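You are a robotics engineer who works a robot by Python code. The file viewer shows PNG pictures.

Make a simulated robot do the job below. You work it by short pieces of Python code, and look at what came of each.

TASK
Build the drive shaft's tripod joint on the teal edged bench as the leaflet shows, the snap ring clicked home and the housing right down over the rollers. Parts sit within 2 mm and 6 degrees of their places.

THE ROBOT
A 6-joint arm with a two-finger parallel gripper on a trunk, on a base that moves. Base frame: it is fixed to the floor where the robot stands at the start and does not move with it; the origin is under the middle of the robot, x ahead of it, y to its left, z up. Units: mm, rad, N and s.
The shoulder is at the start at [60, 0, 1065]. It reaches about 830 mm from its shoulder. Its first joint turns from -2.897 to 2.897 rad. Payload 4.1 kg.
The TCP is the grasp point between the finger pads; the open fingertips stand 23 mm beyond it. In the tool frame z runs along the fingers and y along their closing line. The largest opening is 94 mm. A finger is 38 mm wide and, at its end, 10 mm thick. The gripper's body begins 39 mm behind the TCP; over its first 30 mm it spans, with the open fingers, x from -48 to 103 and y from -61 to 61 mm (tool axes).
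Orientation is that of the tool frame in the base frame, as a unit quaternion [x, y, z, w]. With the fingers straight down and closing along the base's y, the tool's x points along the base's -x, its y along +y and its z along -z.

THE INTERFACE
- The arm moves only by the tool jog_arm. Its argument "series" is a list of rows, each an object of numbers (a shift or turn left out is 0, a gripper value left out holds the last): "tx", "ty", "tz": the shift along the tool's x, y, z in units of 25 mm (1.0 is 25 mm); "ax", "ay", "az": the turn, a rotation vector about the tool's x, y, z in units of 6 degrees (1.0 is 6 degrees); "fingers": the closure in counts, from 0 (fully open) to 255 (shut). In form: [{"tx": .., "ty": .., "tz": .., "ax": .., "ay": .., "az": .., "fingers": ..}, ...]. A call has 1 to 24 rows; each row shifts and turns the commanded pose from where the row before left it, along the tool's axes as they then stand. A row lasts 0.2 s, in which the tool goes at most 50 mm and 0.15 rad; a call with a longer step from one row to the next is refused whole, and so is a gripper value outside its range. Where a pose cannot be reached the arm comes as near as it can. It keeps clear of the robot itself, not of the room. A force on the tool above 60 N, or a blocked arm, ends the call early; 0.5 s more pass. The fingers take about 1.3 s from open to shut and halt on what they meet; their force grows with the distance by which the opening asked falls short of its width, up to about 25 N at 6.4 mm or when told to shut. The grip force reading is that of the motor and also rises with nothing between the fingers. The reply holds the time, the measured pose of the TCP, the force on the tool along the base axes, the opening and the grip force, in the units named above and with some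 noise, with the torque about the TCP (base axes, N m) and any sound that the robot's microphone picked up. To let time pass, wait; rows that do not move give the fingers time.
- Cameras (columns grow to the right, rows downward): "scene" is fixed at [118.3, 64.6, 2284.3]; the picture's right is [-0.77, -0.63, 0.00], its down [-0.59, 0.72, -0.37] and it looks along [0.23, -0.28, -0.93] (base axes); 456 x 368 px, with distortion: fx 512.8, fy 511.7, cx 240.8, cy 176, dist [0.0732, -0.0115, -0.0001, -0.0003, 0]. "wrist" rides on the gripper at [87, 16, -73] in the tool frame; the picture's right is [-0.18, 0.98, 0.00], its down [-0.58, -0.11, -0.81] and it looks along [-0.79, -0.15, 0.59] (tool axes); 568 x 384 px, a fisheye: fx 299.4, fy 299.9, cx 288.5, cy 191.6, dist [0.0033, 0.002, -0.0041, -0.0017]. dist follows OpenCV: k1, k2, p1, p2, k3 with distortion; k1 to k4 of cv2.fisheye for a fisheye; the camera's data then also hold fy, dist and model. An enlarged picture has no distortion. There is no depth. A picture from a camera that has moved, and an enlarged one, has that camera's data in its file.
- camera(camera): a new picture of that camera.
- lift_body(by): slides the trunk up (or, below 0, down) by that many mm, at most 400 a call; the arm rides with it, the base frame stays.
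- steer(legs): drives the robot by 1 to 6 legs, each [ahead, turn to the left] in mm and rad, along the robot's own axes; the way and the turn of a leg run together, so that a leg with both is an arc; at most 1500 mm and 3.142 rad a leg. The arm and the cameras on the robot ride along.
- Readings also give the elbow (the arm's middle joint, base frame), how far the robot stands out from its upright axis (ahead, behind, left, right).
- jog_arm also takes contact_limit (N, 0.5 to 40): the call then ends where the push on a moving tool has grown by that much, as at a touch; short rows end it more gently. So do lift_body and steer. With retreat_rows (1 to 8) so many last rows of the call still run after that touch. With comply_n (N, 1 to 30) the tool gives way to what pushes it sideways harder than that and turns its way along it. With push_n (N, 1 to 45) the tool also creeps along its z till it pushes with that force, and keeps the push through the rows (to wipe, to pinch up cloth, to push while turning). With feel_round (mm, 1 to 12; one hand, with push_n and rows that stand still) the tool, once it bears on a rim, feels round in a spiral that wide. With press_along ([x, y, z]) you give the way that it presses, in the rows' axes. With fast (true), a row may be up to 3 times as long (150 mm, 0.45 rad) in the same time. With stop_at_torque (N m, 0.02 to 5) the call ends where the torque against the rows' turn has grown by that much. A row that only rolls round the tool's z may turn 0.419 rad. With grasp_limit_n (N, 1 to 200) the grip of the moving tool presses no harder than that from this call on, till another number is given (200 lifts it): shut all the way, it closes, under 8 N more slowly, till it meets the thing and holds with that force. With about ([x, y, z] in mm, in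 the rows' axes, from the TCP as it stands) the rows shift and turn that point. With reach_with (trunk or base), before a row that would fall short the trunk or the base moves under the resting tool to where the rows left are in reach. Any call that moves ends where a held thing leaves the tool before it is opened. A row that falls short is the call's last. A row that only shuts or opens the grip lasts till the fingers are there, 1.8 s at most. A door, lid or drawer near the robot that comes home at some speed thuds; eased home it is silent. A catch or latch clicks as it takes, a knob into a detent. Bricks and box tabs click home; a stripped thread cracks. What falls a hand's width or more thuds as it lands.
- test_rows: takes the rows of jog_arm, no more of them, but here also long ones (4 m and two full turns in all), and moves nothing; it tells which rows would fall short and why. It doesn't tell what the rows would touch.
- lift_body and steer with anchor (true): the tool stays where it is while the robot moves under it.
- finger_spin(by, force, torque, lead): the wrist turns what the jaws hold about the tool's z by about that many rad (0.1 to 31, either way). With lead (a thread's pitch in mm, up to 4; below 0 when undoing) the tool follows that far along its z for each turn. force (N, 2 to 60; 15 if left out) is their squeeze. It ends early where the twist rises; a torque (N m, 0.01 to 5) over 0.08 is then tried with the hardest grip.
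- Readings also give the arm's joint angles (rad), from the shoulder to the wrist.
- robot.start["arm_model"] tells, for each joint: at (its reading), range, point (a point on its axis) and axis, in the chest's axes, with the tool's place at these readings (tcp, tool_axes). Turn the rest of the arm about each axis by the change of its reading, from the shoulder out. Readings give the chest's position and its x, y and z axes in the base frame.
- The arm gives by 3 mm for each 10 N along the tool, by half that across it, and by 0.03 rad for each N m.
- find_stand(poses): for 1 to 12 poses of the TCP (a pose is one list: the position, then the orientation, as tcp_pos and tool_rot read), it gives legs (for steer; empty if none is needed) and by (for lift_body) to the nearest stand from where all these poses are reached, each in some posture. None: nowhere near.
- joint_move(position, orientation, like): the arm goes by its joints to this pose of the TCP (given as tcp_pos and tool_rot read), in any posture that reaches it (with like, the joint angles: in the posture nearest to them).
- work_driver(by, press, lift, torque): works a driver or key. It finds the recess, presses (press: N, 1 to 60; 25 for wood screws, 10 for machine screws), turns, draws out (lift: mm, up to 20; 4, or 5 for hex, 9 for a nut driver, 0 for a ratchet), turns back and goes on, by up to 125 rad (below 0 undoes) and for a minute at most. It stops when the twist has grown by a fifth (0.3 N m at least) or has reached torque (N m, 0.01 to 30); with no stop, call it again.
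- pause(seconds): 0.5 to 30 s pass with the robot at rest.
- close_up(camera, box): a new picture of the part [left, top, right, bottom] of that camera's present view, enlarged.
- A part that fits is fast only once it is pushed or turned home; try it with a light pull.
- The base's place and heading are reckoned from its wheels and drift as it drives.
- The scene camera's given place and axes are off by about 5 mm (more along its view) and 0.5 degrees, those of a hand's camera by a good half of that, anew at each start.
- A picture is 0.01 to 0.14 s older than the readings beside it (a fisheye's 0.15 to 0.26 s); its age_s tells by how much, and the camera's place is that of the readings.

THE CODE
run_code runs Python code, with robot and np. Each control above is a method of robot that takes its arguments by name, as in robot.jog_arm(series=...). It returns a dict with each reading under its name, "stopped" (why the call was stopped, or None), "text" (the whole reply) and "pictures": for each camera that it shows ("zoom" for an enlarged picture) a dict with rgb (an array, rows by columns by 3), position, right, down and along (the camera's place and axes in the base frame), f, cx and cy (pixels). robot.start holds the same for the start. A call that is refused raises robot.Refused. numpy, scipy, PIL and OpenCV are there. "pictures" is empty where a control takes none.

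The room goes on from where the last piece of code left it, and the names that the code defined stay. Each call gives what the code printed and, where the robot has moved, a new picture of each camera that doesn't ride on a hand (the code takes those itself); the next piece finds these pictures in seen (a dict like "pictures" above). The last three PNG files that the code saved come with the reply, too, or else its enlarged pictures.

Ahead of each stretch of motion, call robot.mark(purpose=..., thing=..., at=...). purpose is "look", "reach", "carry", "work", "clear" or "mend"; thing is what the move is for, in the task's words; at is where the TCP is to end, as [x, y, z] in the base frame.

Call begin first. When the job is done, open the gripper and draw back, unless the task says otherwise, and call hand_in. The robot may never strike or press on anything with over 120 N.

Request:
begin()

```text
The code runs in /workdir/runs/start0.
time: 0.0
tcp_pos: [368.4, 207.9, 1198.1]
tool_rot: [0.001, 1.0, 0.0, -0.001]
ft_force: [0.5, -0.4, 0.3]
moment: [0.02, 0.03, -0.01]
width: 93.9
gripper_force: 0.2
joint angles: [-0.59, -0.009, 0.0, 1.693, 0.0, 1.457, 0.59]
elbow: [88.6, 17.6, 1378.5]
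trunk travel left (down, up): [-495.0, 95.0]
robot x, y, heading: [-0.8, 1.9, -0.001]
stands out: [421.0, 255.0, 268.0, 268.0]
chest position: [-0.3, 0.3, 1065.0]
chest axes: [[1.0, 0.0, 0.0], [0.0, 1.0, -0.0001], [0.0, 0.0001, 1.0]]
at 0 s; pictures: scene
```

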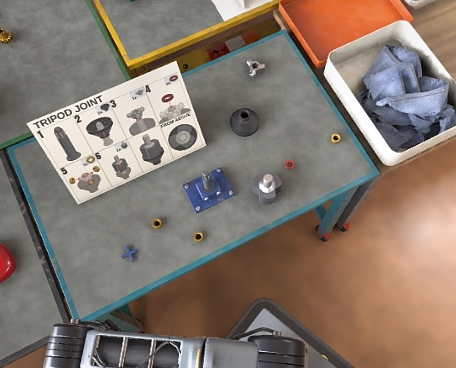

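```python
from PIL import Image
import json
print(robot.start.keys())
for k,v in robot.start.items():
    if k!='pictures': print(k, v)
p=robot.start['pictures']['scene']
print({k:v for k,v in p.items() if k!='rgb'})
r=robot.close_up(camera='scene', box=[20,55,215,210])
print(r['text'])
z=r['pictures']['zoom']; print(z['rgb'].shape, {k:v for k,v in z.items() if k!='rgb'})
```

```text
dict_keys(['stopped', 'text', 'time', 'tcp_pos', 'tool_rot', 'ft_force', 'moment', 'width', 'gripper_force', 'joint angles', 'elbow', 'trunk travel left (down, up)', 'robot x, y, heading', 'stands out', 'chest position', 'chest axes', 'pictures', 'arm_model'])
stopped None
text time: 0.0
tcp_pos: [368.4, 207.9, 1198.1]
tool_rot: [0.001, 1.0, 0.0, -0.001]
ft_force: [0.5, -0.4, 0.3]
moment: [0.02, 0.03, -0.01]
width: 93.9
gripper_force: 0.2
joint angles: [-0.59, -0.009, 0.0, 1.693, 0.0, 1.457, 0.59]
elbow: [88.6, 17.6, 1378.5]
trunk travel left (down, up): [-495.0, 95.0]
robot x, y, heading: [-0.8, 1.9, -0.001]
stands out: [421.0, 255.0, 268.0, 268.0]
chest position: [-0.3, 0.3, 1065.0]
chest axes: [[1.0, 0.0, 0.0], [0.0, 1.0, -0.0001], [0.0, 0.0001, 1.0]]
time 0.0
tcp_pos [368.4, 207.9, 1198.1]
tool_rot [0.001, 1.0, 0.0, -0.001]
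ft_force [0.5, -0.4, 0.3]
moment [0.02, 0.03, -0.01]
width 93.9
gripper_force 0.2
joint angles [-0.59, -0.009, 0.0, 1.693, 0.0, 1.457, 0.59]
elbow [88.6, 17.6, 1378.5]
trunk travel left (down, up) [-495.0, 95.0]
robot x, y, heading [-0.8, 1.9, -0.001]
stands out [421.0, 255.0, 268.0, 268.0]
chest position [-0.3, 0.3, 1065.0]
chest axes [[1.0, 0.0, 0.0], [0.0, 1.0, -0.0001], [0.0, 0.0001, 1.0]]
arm_model {'at': [-0.59027, -0.0096, 0.0, 1.69367, -0.00017, 1.45752, 0.59027], 'range': [[-2.86234, 2.86234], [-1.46608, 2.05949], [0.0, 0.0], [0.03491, 2.56563], [-2.86234, 2.86234], [-2.00713, 2.00713], [-3.00197, 3.00197]], 'point': [[60.0, -0.1, -160.8], [60.0, -0.1, 0.1], [59.3, -0.6, 93.7], [87.6, 18.4, 312.6], [180.0, 80.3, 336.4], [369.1, 206.9, 310.5], [369.1, 206.9, 240.5]], 'axis': [[0.0, 0.0001, -1.0], [-0.5565, 0.8308, 0.0001], [0.0, 0.0, 0.0], [-0.5565, 0.8308, 0.0001], [0.8255, 0.553, -0.113], [-0.5566, 0.8308, 0.0], [0.0, 0.0, -1.0]], 'slides': [False, False, False, False, False, False, False], 'tcp': [369.1, 206.9, 133.5], 'tool_axes': [[-1.0, 0.0, 0.0], [0.0, 1.0, 0.0], [0.0, 0.0, -1.0]]}
{'position': array([ 118.3,   64.6, 2284.3]), 'right': array([-0.7731, -0.6343,  0.    ]), 'down': array([-0.5901,  0.7192, -0.3668]), 'along': array([ 0.2326, -0.2835, -0.9303]), 'f': 512.8, 'cx': 240.8, 'cy': 176.0, 'fy': 511.7, 'dist': array([ 0.0732, -0.0115, -0.0001, -0.0003,  0.    ]), 'model': 'radial', 'age_s': 0.052}
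2.37 times; it has an f, cx and cy of its own
(373, 456, 3) {'position': array([ 118.3,   64.6, 2284.3]), 'right': array([-0.7731, -0.6343,  0.    ]), 'down': array([-0.5901,  0.7192, -0.3668]), 'along': array([ 0.2326, -0.2835, -0.9303]), 'f': 1216.7, 'cx': 516.8, 'cy': 289.0, 'age_s': 0.052}
at 0 s; pictures: 002_zoom.png
```

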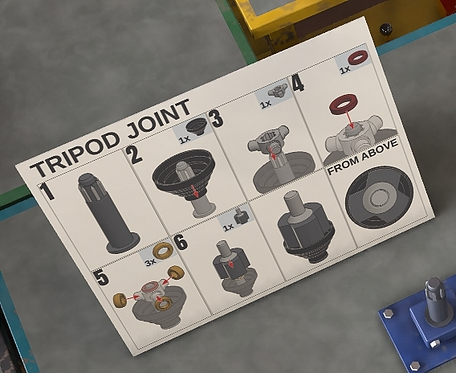

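```python
def zoom(cam, box, name=None, scale=2):
    r=robot.close_up(camera=cam, box=box)
    z=r['pictures']['zoom']
    im=Image.fromarray(z['rgb'].astype(np.uint8))
    if name:
        im.resize((int(im.width*scale), int(im.height*scale)), Image.LANCZOS).save(name)
    return z
z1=zoom('scene',[30,100,120,175],'a.png',2.2)
z2=zoom('scene',[105,65,200,145],'b.png',2.2)
z3=zoom('scene',[55,135,145,207],'c.png',2.2)
```

```text
at 0 s; pictures: a.png, b.png, c.png
```

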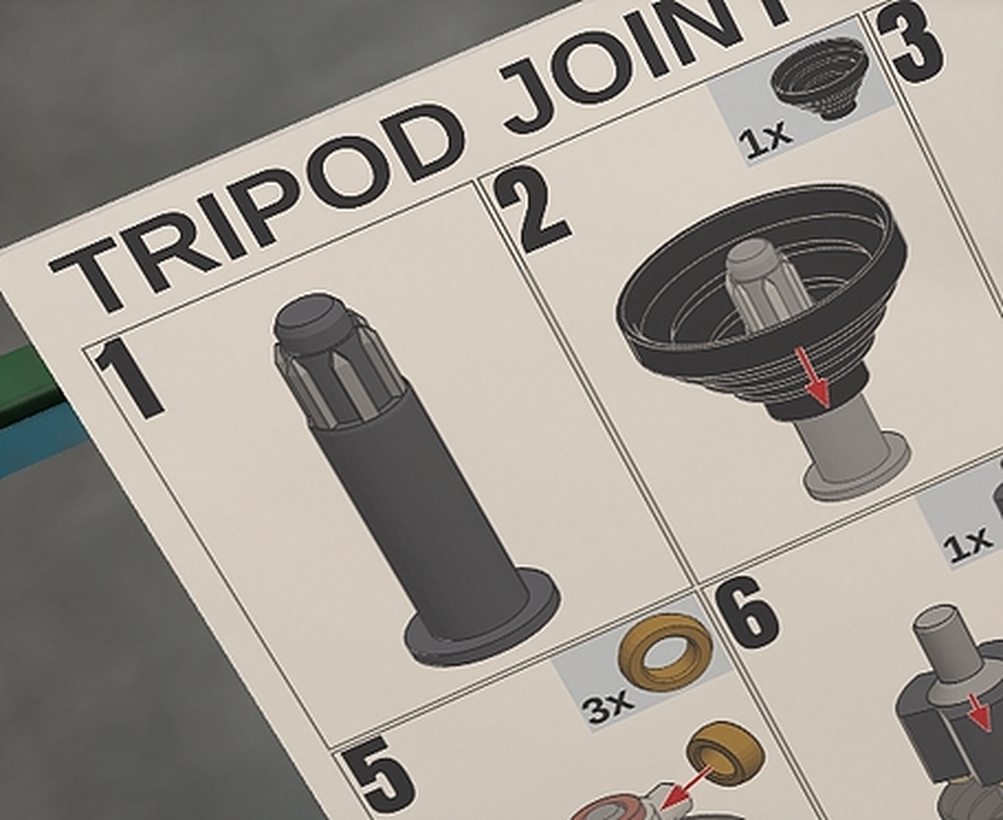

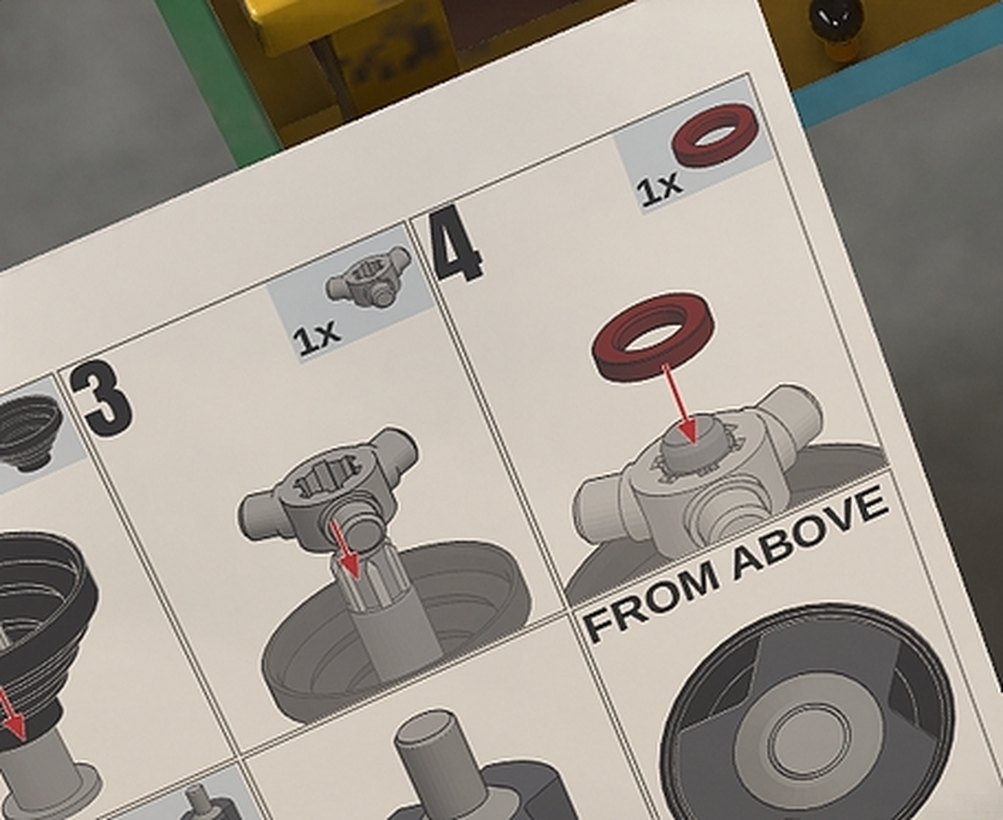

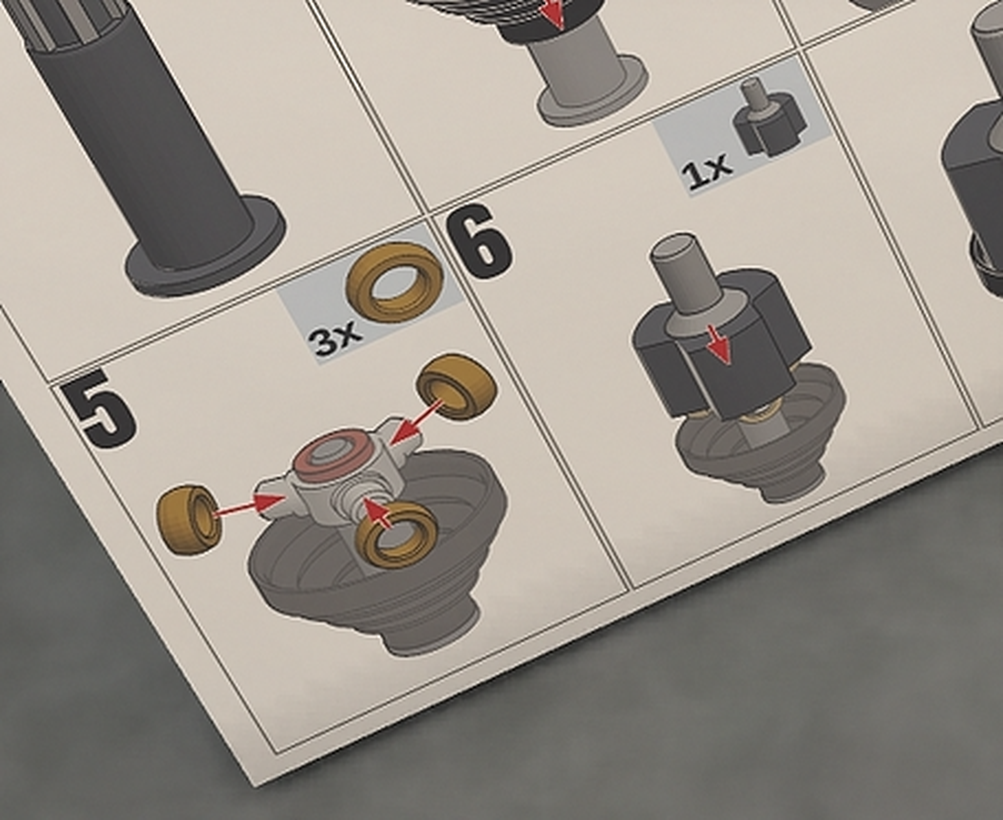

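```python
z4=zoom('scene',[125,108,205,175],'a.png',2.2)
z5=zoom('scene',[175,150,305,225],'b.png',2.2)
z6=zoom('scene',[205,50,315,145],'c.png',2.2)
```

```text
at 0 s; pictures: a.png, b.png, c.png
```

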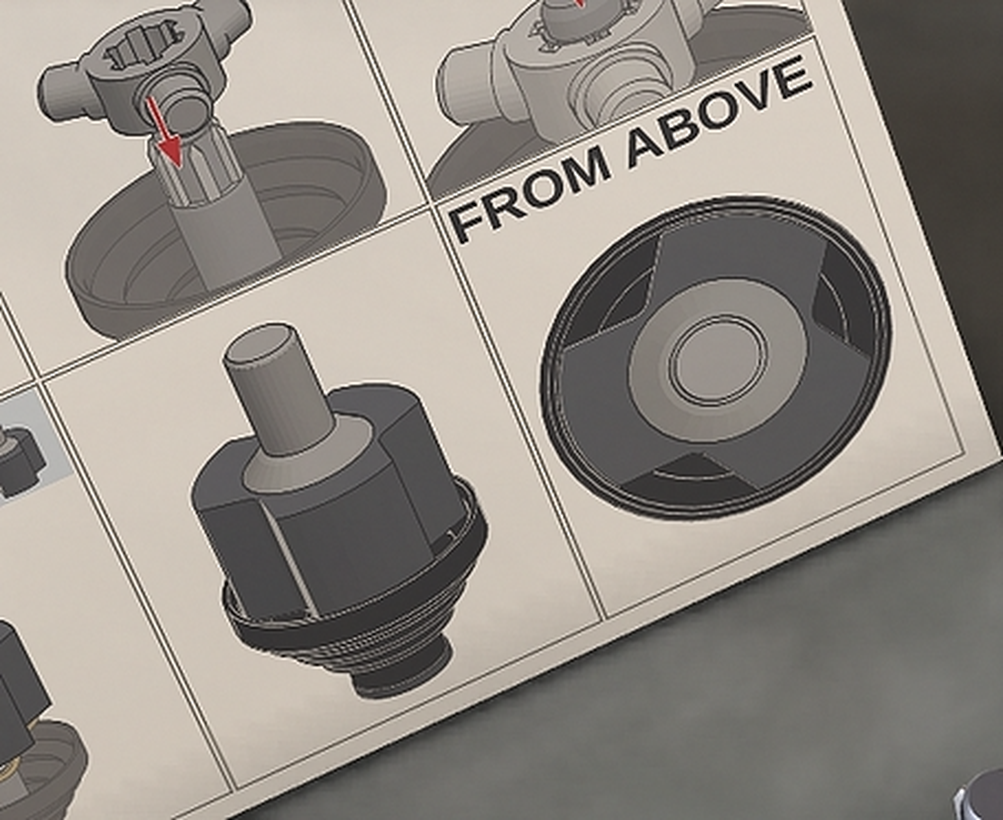

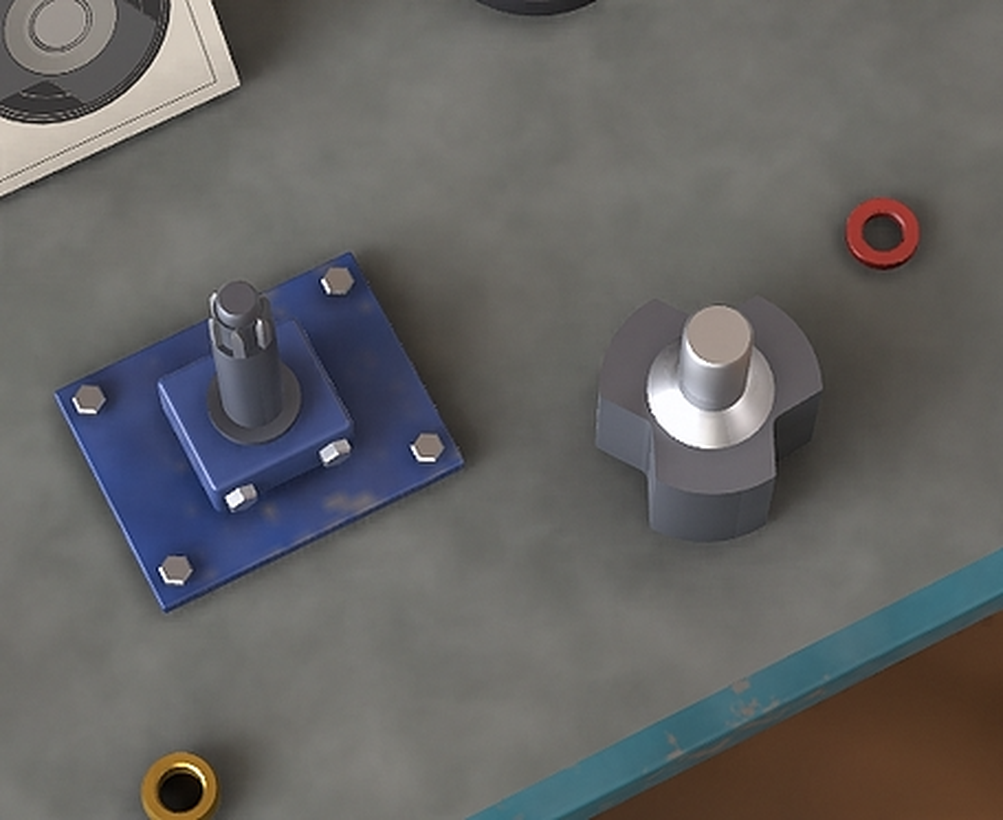

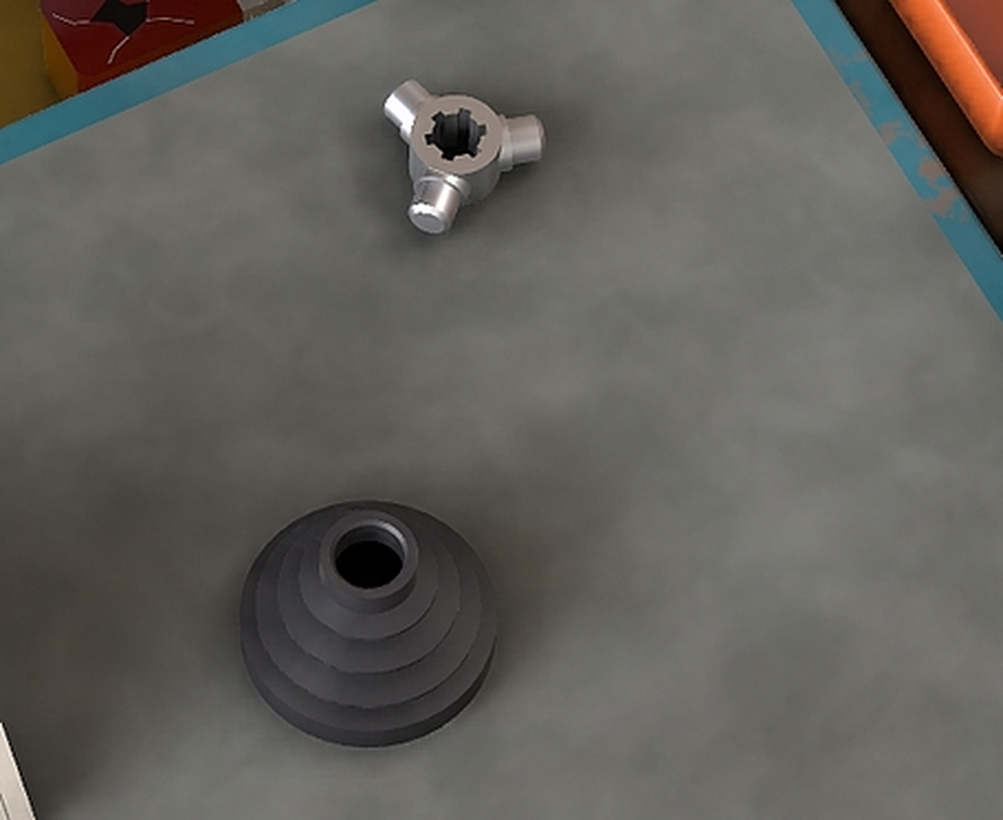

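```python
z7=zoom('scene',[110,200,220,275],'a.png',2.2)
z8=zoom('scene',[270,110,380,200],'b.png',2.2)
r=robot.camera(camera='wrist')
w=r['pictures']['wrist']; print({k:v for k,v in w.items() if k!='rgb'})
Image.fromarray(w['rgb']).resize((1136,768)).save('c.png')
```

```text
{'position': array([ 282.7,  224.2, 1272.3]), 'right': array([0.1851, 0.9827, 0.0012]), 'down': array([ 0.5814, -0.1105,  0.806 ]), 'along': array([ 0.7922, -0.1485, -0.5919]), 'f': 299.4, 'cx': 288.5, 'cy': 191.6, 'fy': 299.9, 'dist': array([ 0.0033,  0.002 , -0.0041, -0.0017]), 'model': 'fisheye', 'age_s': 0.194}
at 0 s; pictures: a.png, b.png, c.png
```

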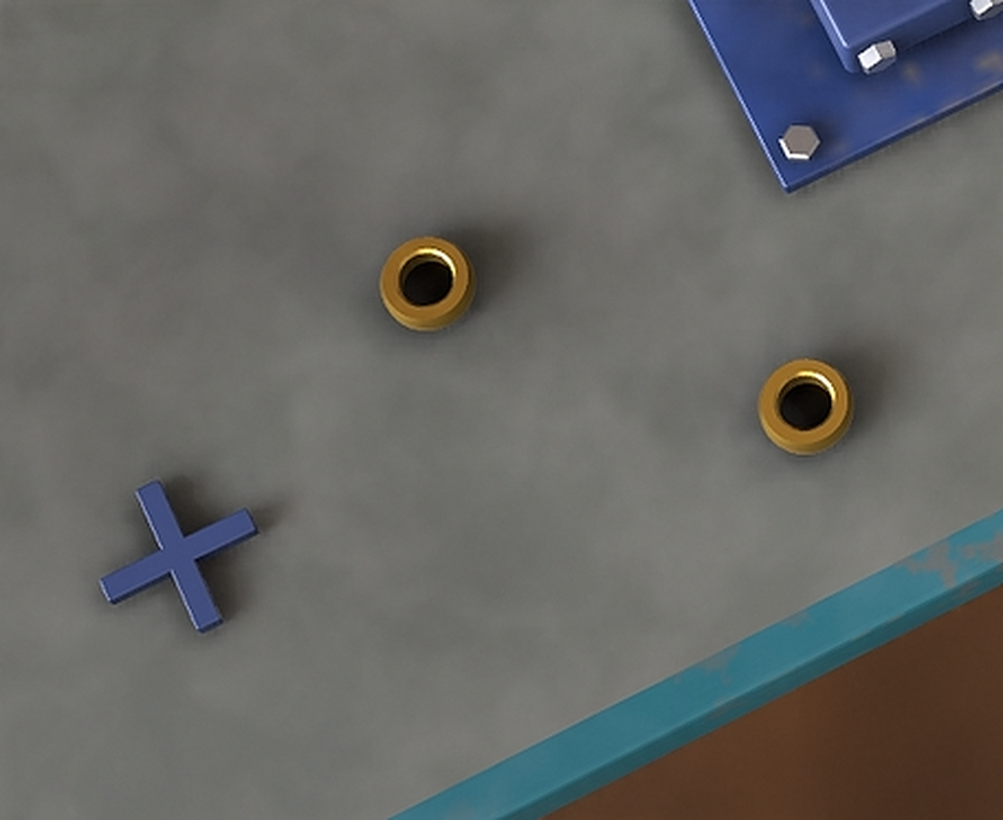

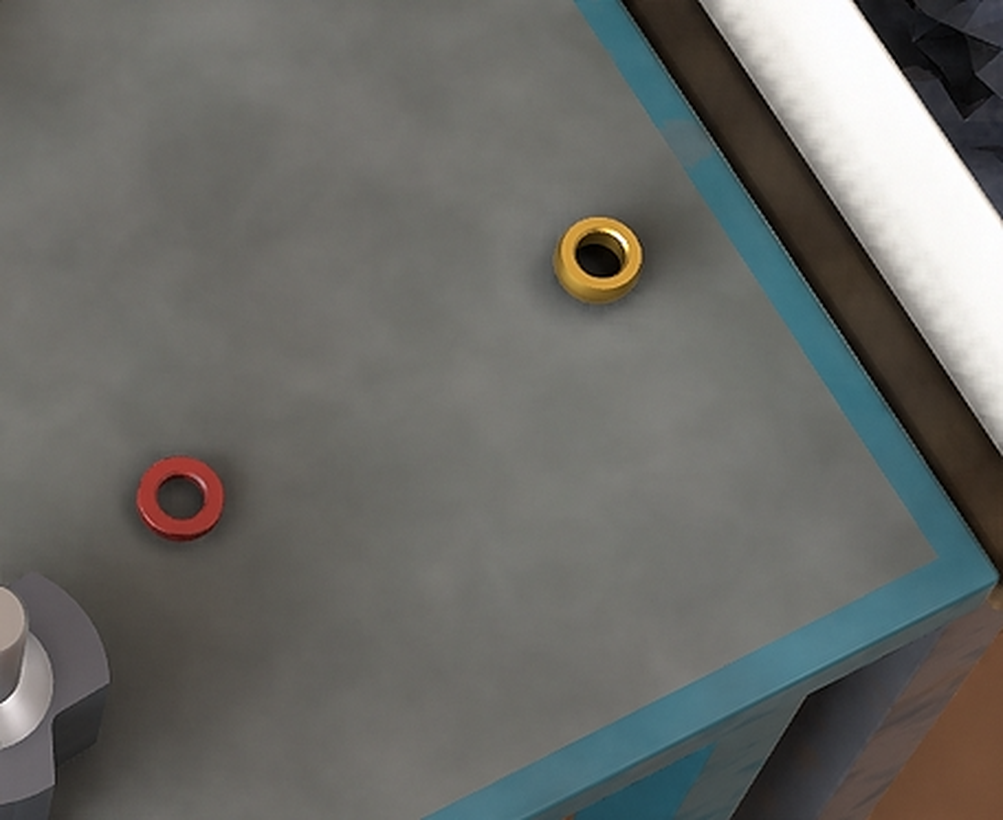

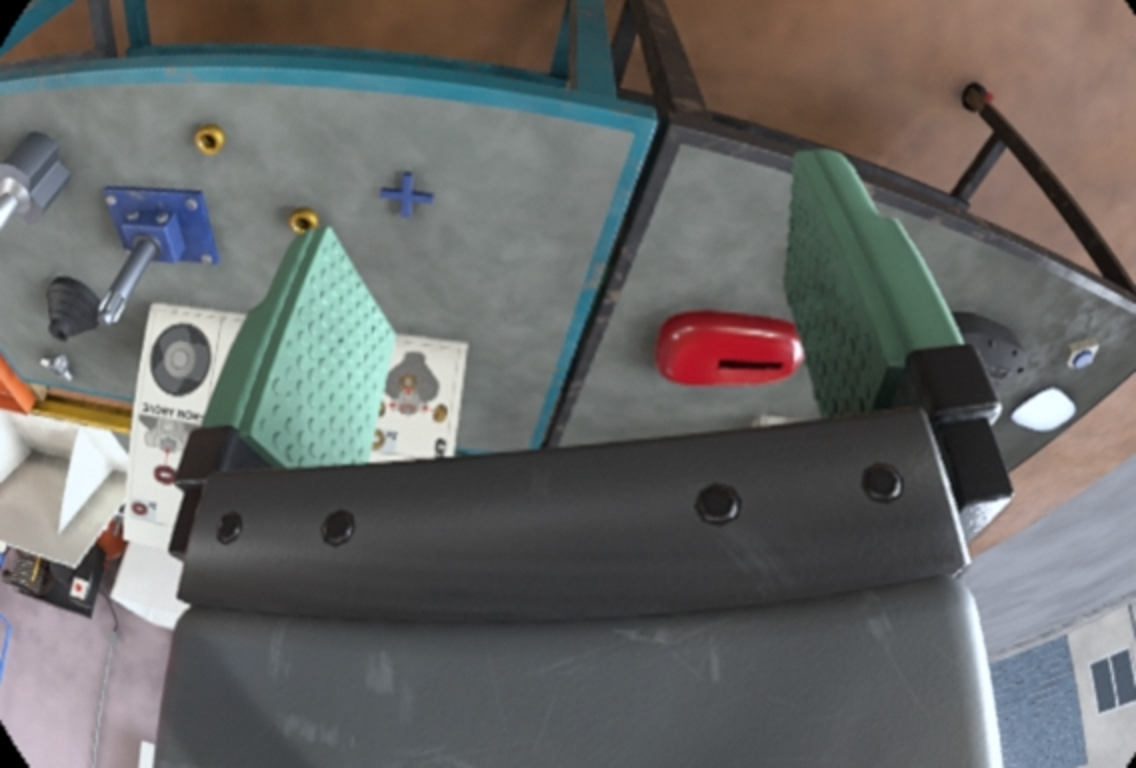

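```python
import cv2
from scipy.spatial.transform import Rotation as Rot
from PIL import ImageDraw
def ray(p,u,v):
    fy=p.get('fy',p['f'])
    K=np.array([[p['f'],0,p['cx']],[0,fy,p['cy']],[0,0,1.]])
    pt=np.array([[[u,v]]],float)
    if p.get('model')=='fisheye':
        x=(u-p['cx'])/p['f']; y=(v-p['cy'])/fy
        td=np.hypot(x,y); k=p['dist']; t=td
        for i in range(30):
            f=t*(1+k[0]*t**2+k[1]*t**4+k[2]*t**6+k[3]*t**8)-td
            df=1+3*k[0]*t**2+5*k[1]*t**4+7*k[2]*t**6+9*k[3]*t**8
            t-=f/df
        d=np.array([x/td*np.sin(t),y/td*np.sin(t),np.cos(t)]) if td>1e-9 else np.array([0,0,1.])
    elif 'dist' in p:
        x,y=cv2.undistortPoints(pt,K,np.array(p['dist']))[0,0]; d=np.array([x,y,1.])
    else:
        d=np.array([(u-p['cx'])/p['f'],(v-p['cy'])/fy,1.])
    D=d[0]*np.array(p['right'])+d[1]*np.array(p['down'])+d[2]*np.array(p['along'])
    return np.array(p['position'],float), D/np.linalg.norm(D)
def proj(p,X):
    X=np.atleast_2d(np.array(X,float))-np.array(p['position'])
    M=np.linalg.inv(np.array([p['right'],p['down'],p['along']]).T)
    c=X@M.T
    fy=p.get('fy',p['f'])
    if p.get('model')=='fisheye':
        r=np.hypot(c[:,0],c[:,1]); t=np.arctan2(r,c[:,2]); k=p['dist']
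        td=t*(1+k[0]*t**2+k[1]*t**4+k[2]*t**6+k[3]*t**8)
        x=c[:,0]/r*td; y=c[:,1]/r*td
    else:
        x=c[:,0]/c[:,2]; y=c[:,1]/c[:,2]
        if 'dist' in p:
            k=p['dist']; r2=x*x+y*y; s=1+k[0]*r2+k[1]*r2**2+k[4]*r2**3
            x,y=x*s+2*k[2]*x*y+k[3]*(r2+2*x*x), y*s+k[2]*(r2+2*y*y)+2*k[3]*x*y
    return np.c_[x*p['f']+p['cx'], y*fy+p['cy']]
def onz(p,u,v,z):
    o,d=ray(p,u,v); return o+d*(z-o[2])/d[2]
def tri(*obs):
    A=np.zeros((3,3)); b=np.zeros(3); R=[]
    for p,u,v in obs:
        o,d=ray(p,u,v); M=np.eye(3)-np.outer(d,d); A+=M; b+=M@o; R.append((o,M))
    X=np.linalg.solve(A,b)
    return X,[round(float(np.linalg.norm(M@(X-o))),2) for o,M in R]
np.set_printoptions(precision=3,suppress=True)
S0=robot.start['pictures']['scene']; W0=w
wa=zoom('wrist',[0,50,130,180],'a.png',2)
wb=zoom('wrist',[85,50,235,130],'b.png',2)
wc=zoom('wrist',[0,120,80,200],'c.png',2)
print(wa['rgb'].shape,wb['rgb'].shape,wc['rgb'].shape)
```

```text
(568, 568, 3) (568, 568, 3) (568, 568, 3)
at 0 s; pictures: a.png, b.png, c.png
```

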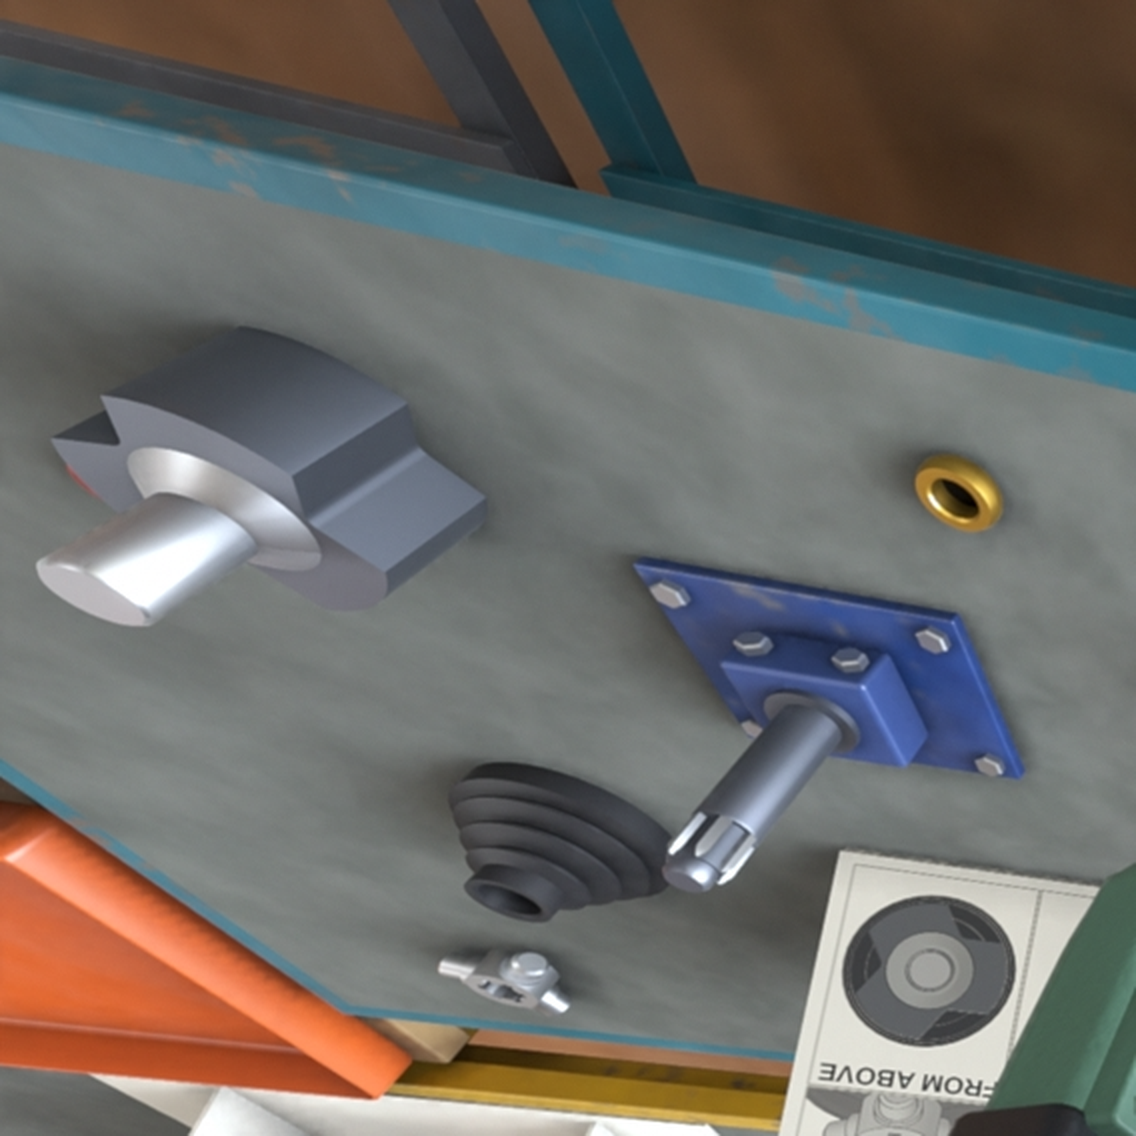

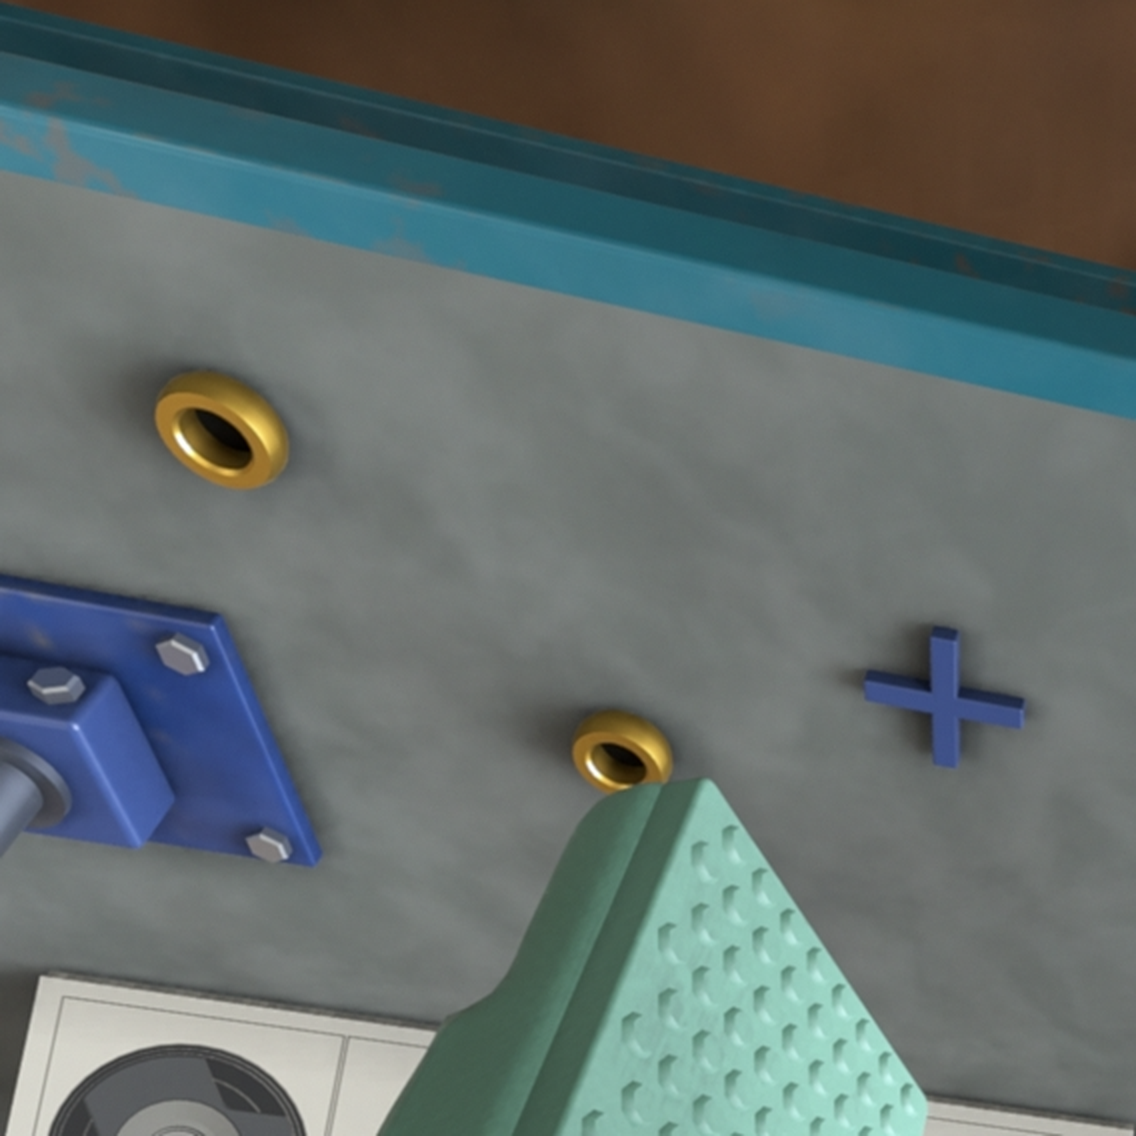

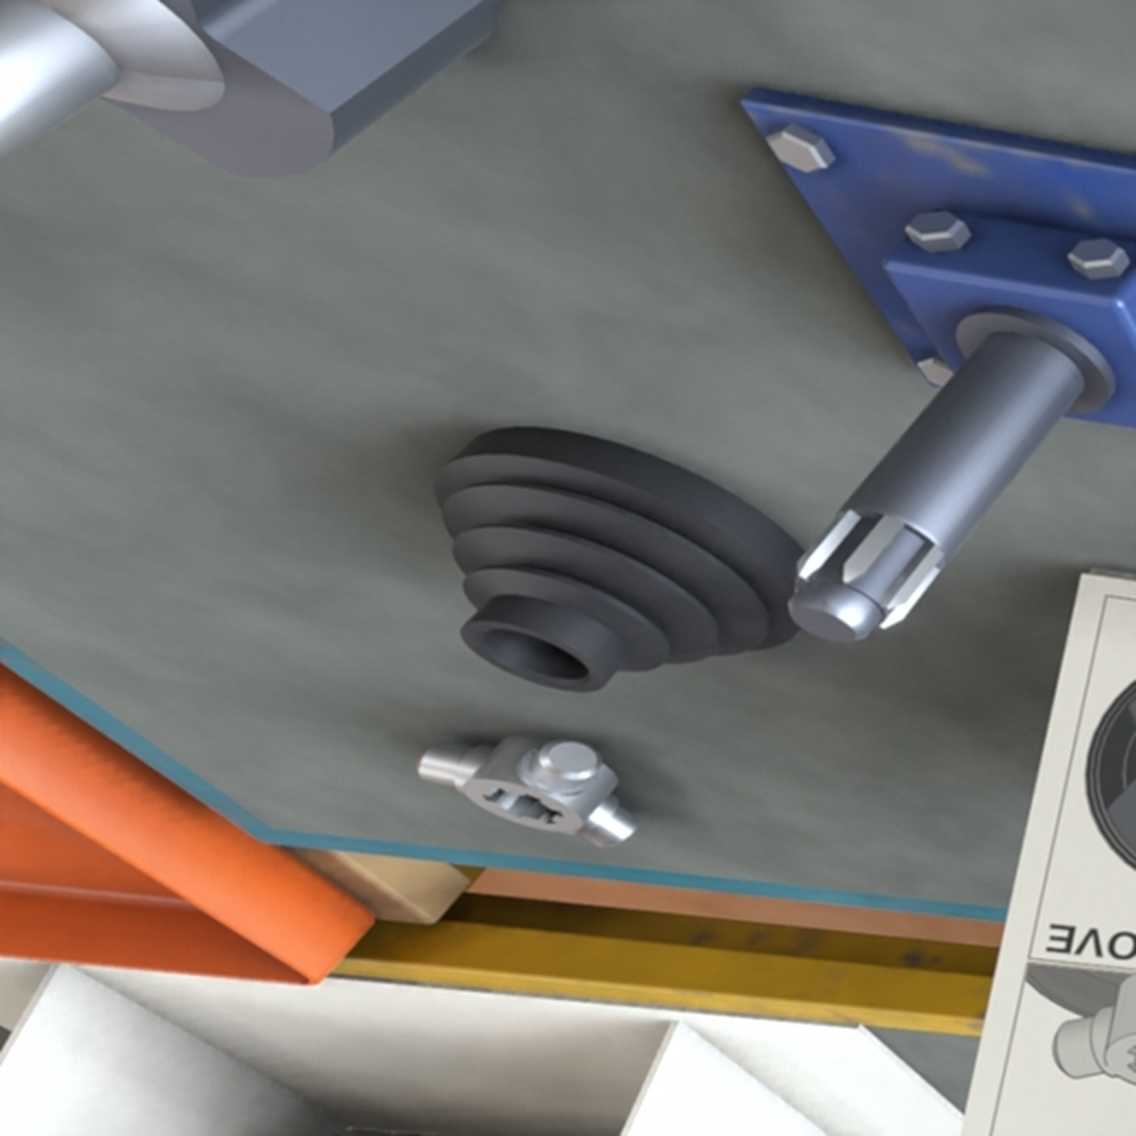

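```python
def o(p,U,V,s): return (p,(U+.5)/s-.5,(V+.5)/s-.5)
pts={
'cross':[o(z7,178,555,2.2),o(wb,945,702,2)],
'rollerA(near edge)':[o(z7,805,401,2.2),o(wb,217,439,2)],
'rollerB':[o(z7,427,278,2.2),o(wb,620,761,2)],
'bolt1':[o(z5,176,569,2.2),o(wa,931,643,2)],
'bolt2':[o(z5,428,447,2.2),o(wa,667,596,2)],
'bolt3':[o(z5,89,398,2.2),o(wa,988,767,2)],
'shafttop':[o(z5,238,299,2.2),o(wc,828,622,2)],
'flange':[o(z5,254,397,2.2),o(wc,1030,364,2)],
'housetop':[o(z5,718,335,2.2),o(wa,93,594,2)],
'boottop':[o(z6,369,554,2.2),o(wc,533,655,2)],
'spidertop':[o(z6,456,134,2.2),o(wc,523,806,2)],
'housecorner':[o(z5,775,475,2.2),o(wa,103,396,2)],
'housecorner2':[o(z5,651,481,2.2),o(wa,294,474,2)],
'housecorner2b':[o(z5,650,528,2.2),o(wa,406,405,2)],
'housecornerb':[o(z5,767,521,2.2),o(wa,240,327,2)],
'leafletcorner':[o(z5,240,84,2.2),o(wa,839,850,2)],
}
for k,v in pts.items(): print(k,*tri(*v))
```

```text
cross [580.364   4.991 807.724] [4.04, 4.04]
rollerA(near edge) [ 453.976 -156.196  821.211] [5.43, 5.43]
rollerB [ 577.913 -111.414  815.409] [4.77, 4.77]
bolt1 [ 511.86  -220.484  824.104] [5.36, 5.36]
bolt2 [ 467.574 -319.773  825.676] [5.88, 5.88]
bolt3 [ 585.159 -252.878  822.291] [5.62, 5.62]
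shafttop [ 526.544 -286.164  955.797] [4.73, 4.73]
flange [ 526.016 -286.478  852.708] [5.9, 5.9]
housetop [ 387.668 -392.752  929.815] [6.05, 6.05]
boottop [ 586.12  -533.43   872.852] [6.75, 6.75]
spidertop [ 687.559 -711.773  834.485] [7.28, 7.28]
housecorner [ 347.329 -380.283  874.193] [6.06, 6.06]
housecorner2 [ 381.557 -349.154  873.955] [6.48, 6.48]
housecorner2b [ 381.118 -350.377  817.067] [6.01, 6.01]
housecornerb [ 347.453 -381.701  815.552] [6.43, 6.43]
leafletcorner [ 629.206 -395.611  816.158] [6.63, 6.63]
at 0 s; pictures: none, as the robot has not moved
```

```python
def ortho(p,x0,x1,y0,y1,z,res=1.0):
    # picture up = +x, picture left = +y
    xs=np.arange(x1,x0,-res); ys=np.arange(y1,y0,-res)
    X,Y=np.meshgrid(xs,ys,indexing='ij')
    uv=proj(p,np.c_[X.ravel(),Y.ravel(),np.full(X.size,z)]).astype(np.float32)
    return cv2.remap(p['rgb'],uv[:,0].reshape(X.shape),uv[:,1].reshape(X.shape),cv2.INTER_CUBIC)
im=Image.fromarray(ortho(S0,-400,1300,-1300,500,810,2))
d=ImageDraw.Draw(im)
for x in range(-400,1301,100):
    d.line([(0,(1300-x)/2),(900,(1300-x)/2)],fill=(255,255,255) if x%500==0 else (150,150,150)); d.text((2,(1300-x)/2),str(x))
for y in range(-1300,501,100):
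    d.line([((500-y)/2,0),((500-y)/2,850)],fill=(255,255,255) if y%500==0 else (150,150,150)); d.text(((500-y)/2,2),str(y))
im.save('a.png')
for uv in [(380,177),(78,323),(287,30),(6,147)]: print(uv,onz(S0,*uv,810))
print(tri(o(z2,757,0,2.2),o(wa,783,1130,2)))
print(onz(S0,80,205,812))
import inspect
print([a for a in dir(robot) if not a.startswith('_')])
```

```text
(380, 177) [ 154.153 -653.4    810.   ]
(78, 323) [556.597 234.628 810.   ]
(287, 30) [ 708.274 -906.355  810.   ]
(6, 147) [1113.687    3.801  810.   ]
(array([ 809.455, -527.304,  916.708]), [39.59, 39.59])
[799.564  -6.015 812.   ]
['Refused', 'start']
at 0 s; pictures: a.png
```

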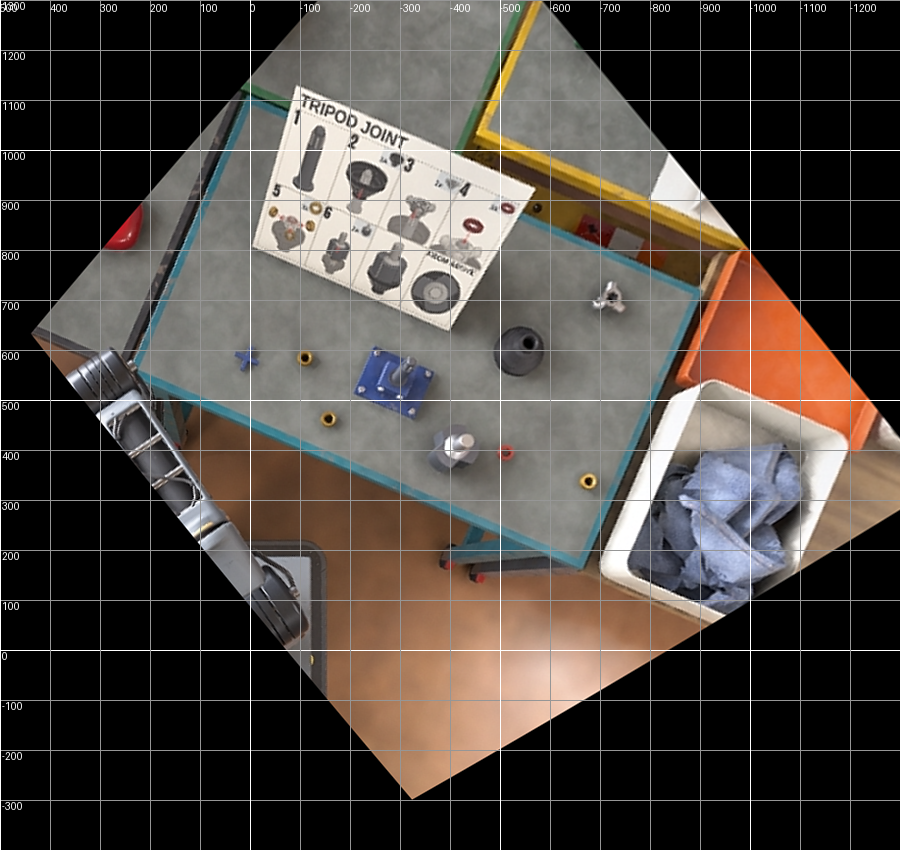

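```python
def zc(cam,P,X,half,name=None,scale=2):
    u,v=proj(P,X)[0]
    H,W=P['rgb'].shape[:2]
    hv=half*H/W
    box=[int(round(max(0,u-half))),int(round(max(0,v-hv))),int(round(min(W,u+half))),int(round(min(H,v+hv)))]
    return zoom(cam,box,name,scale)
sShaft=zc('scene',S0,[530,-290,890],32,'a.png',2.4)
sBoot=zc('scene',S0,[595,-538,835],25,'b.png',2.4)
sSpider=zc('scene',S0,[697,-715,825],20,'c.png',2.4)
print(sShaft['f'],sBoot['f'],sSpider['f'])
```

```text
3658.1 4659.4 5859.1
at 0 s; pictures: a.png, b.png, c.png
```

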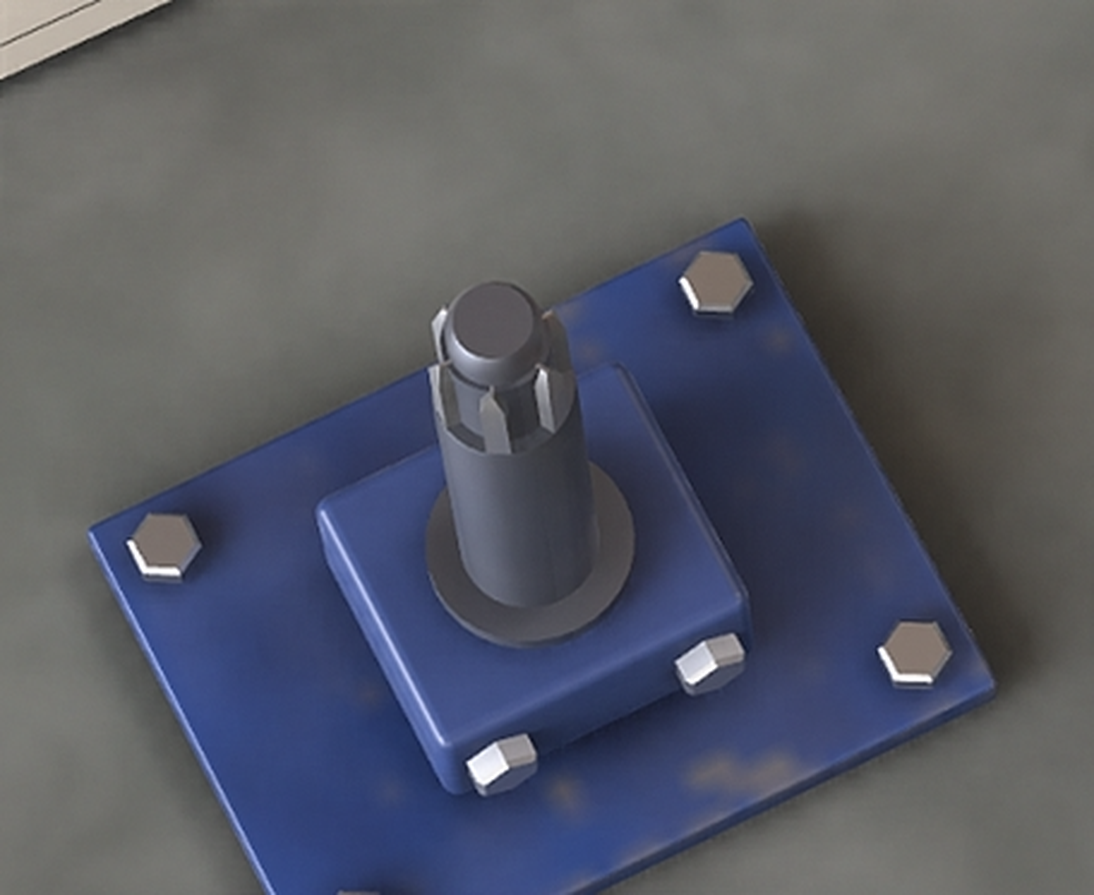

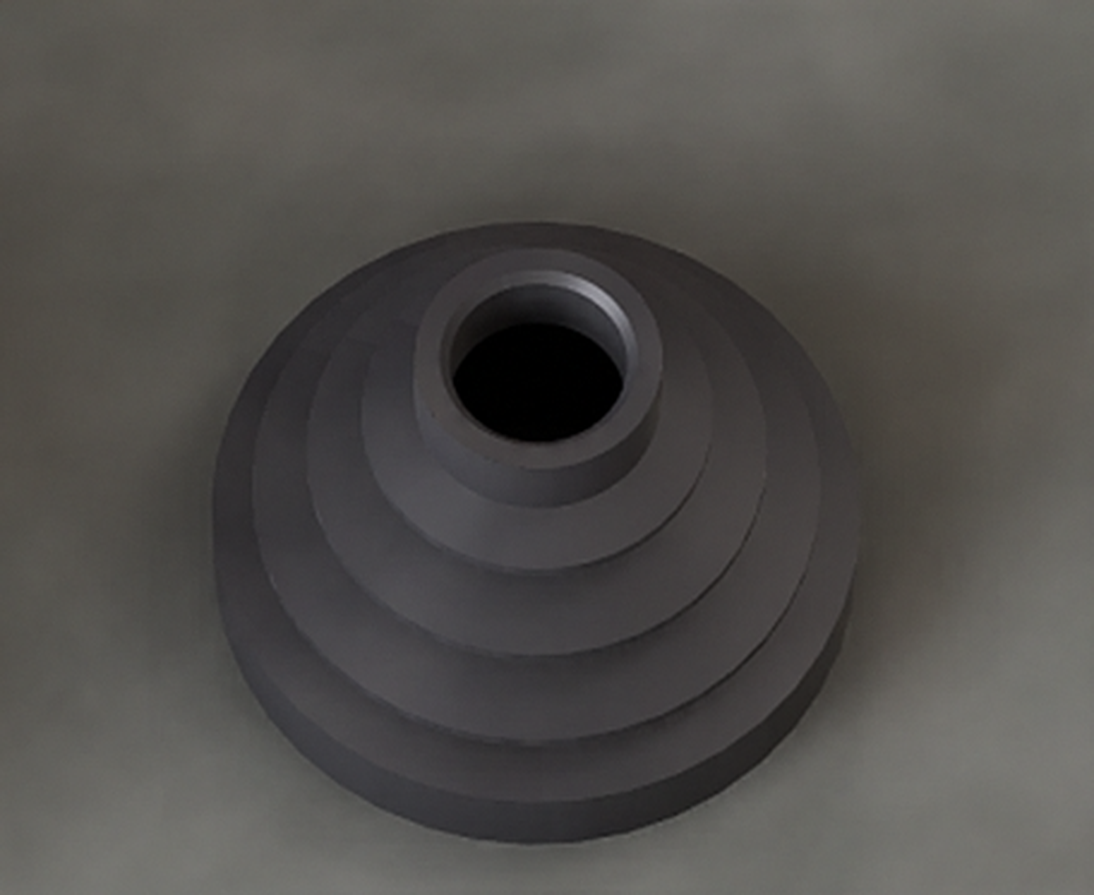

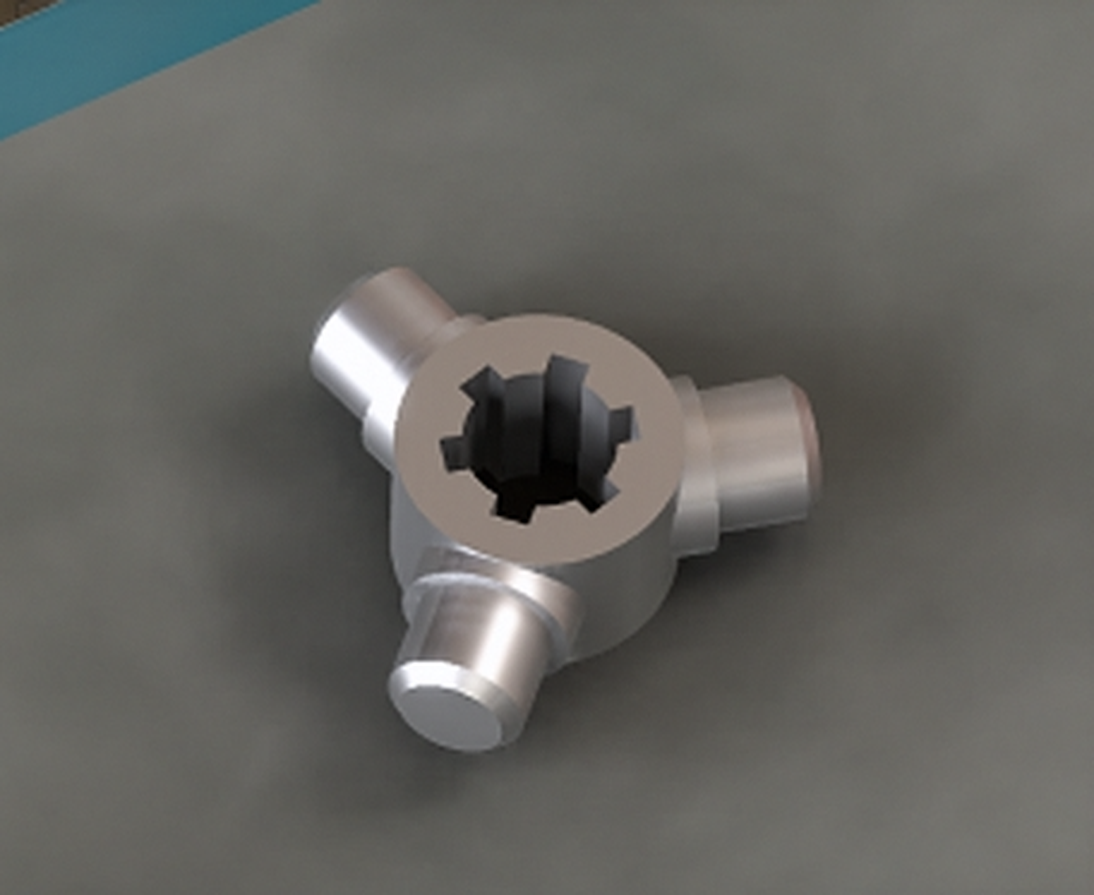

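```python
wShaft=zc('wrist',W0,[522,-284,915],32,'a.png',2)
wBoot=zc('wrist',W0,[580,-530,840],25,'b.png',2)
wFing=zoom('wrist',[90,100,230,240],'c.png',2)
print(wShaft['f'],wBoot['f'],wFing['f'])
```

```text
1289.4 1401.7 927.3
at 0 s; pictures: a.png, b.png, c.png
```

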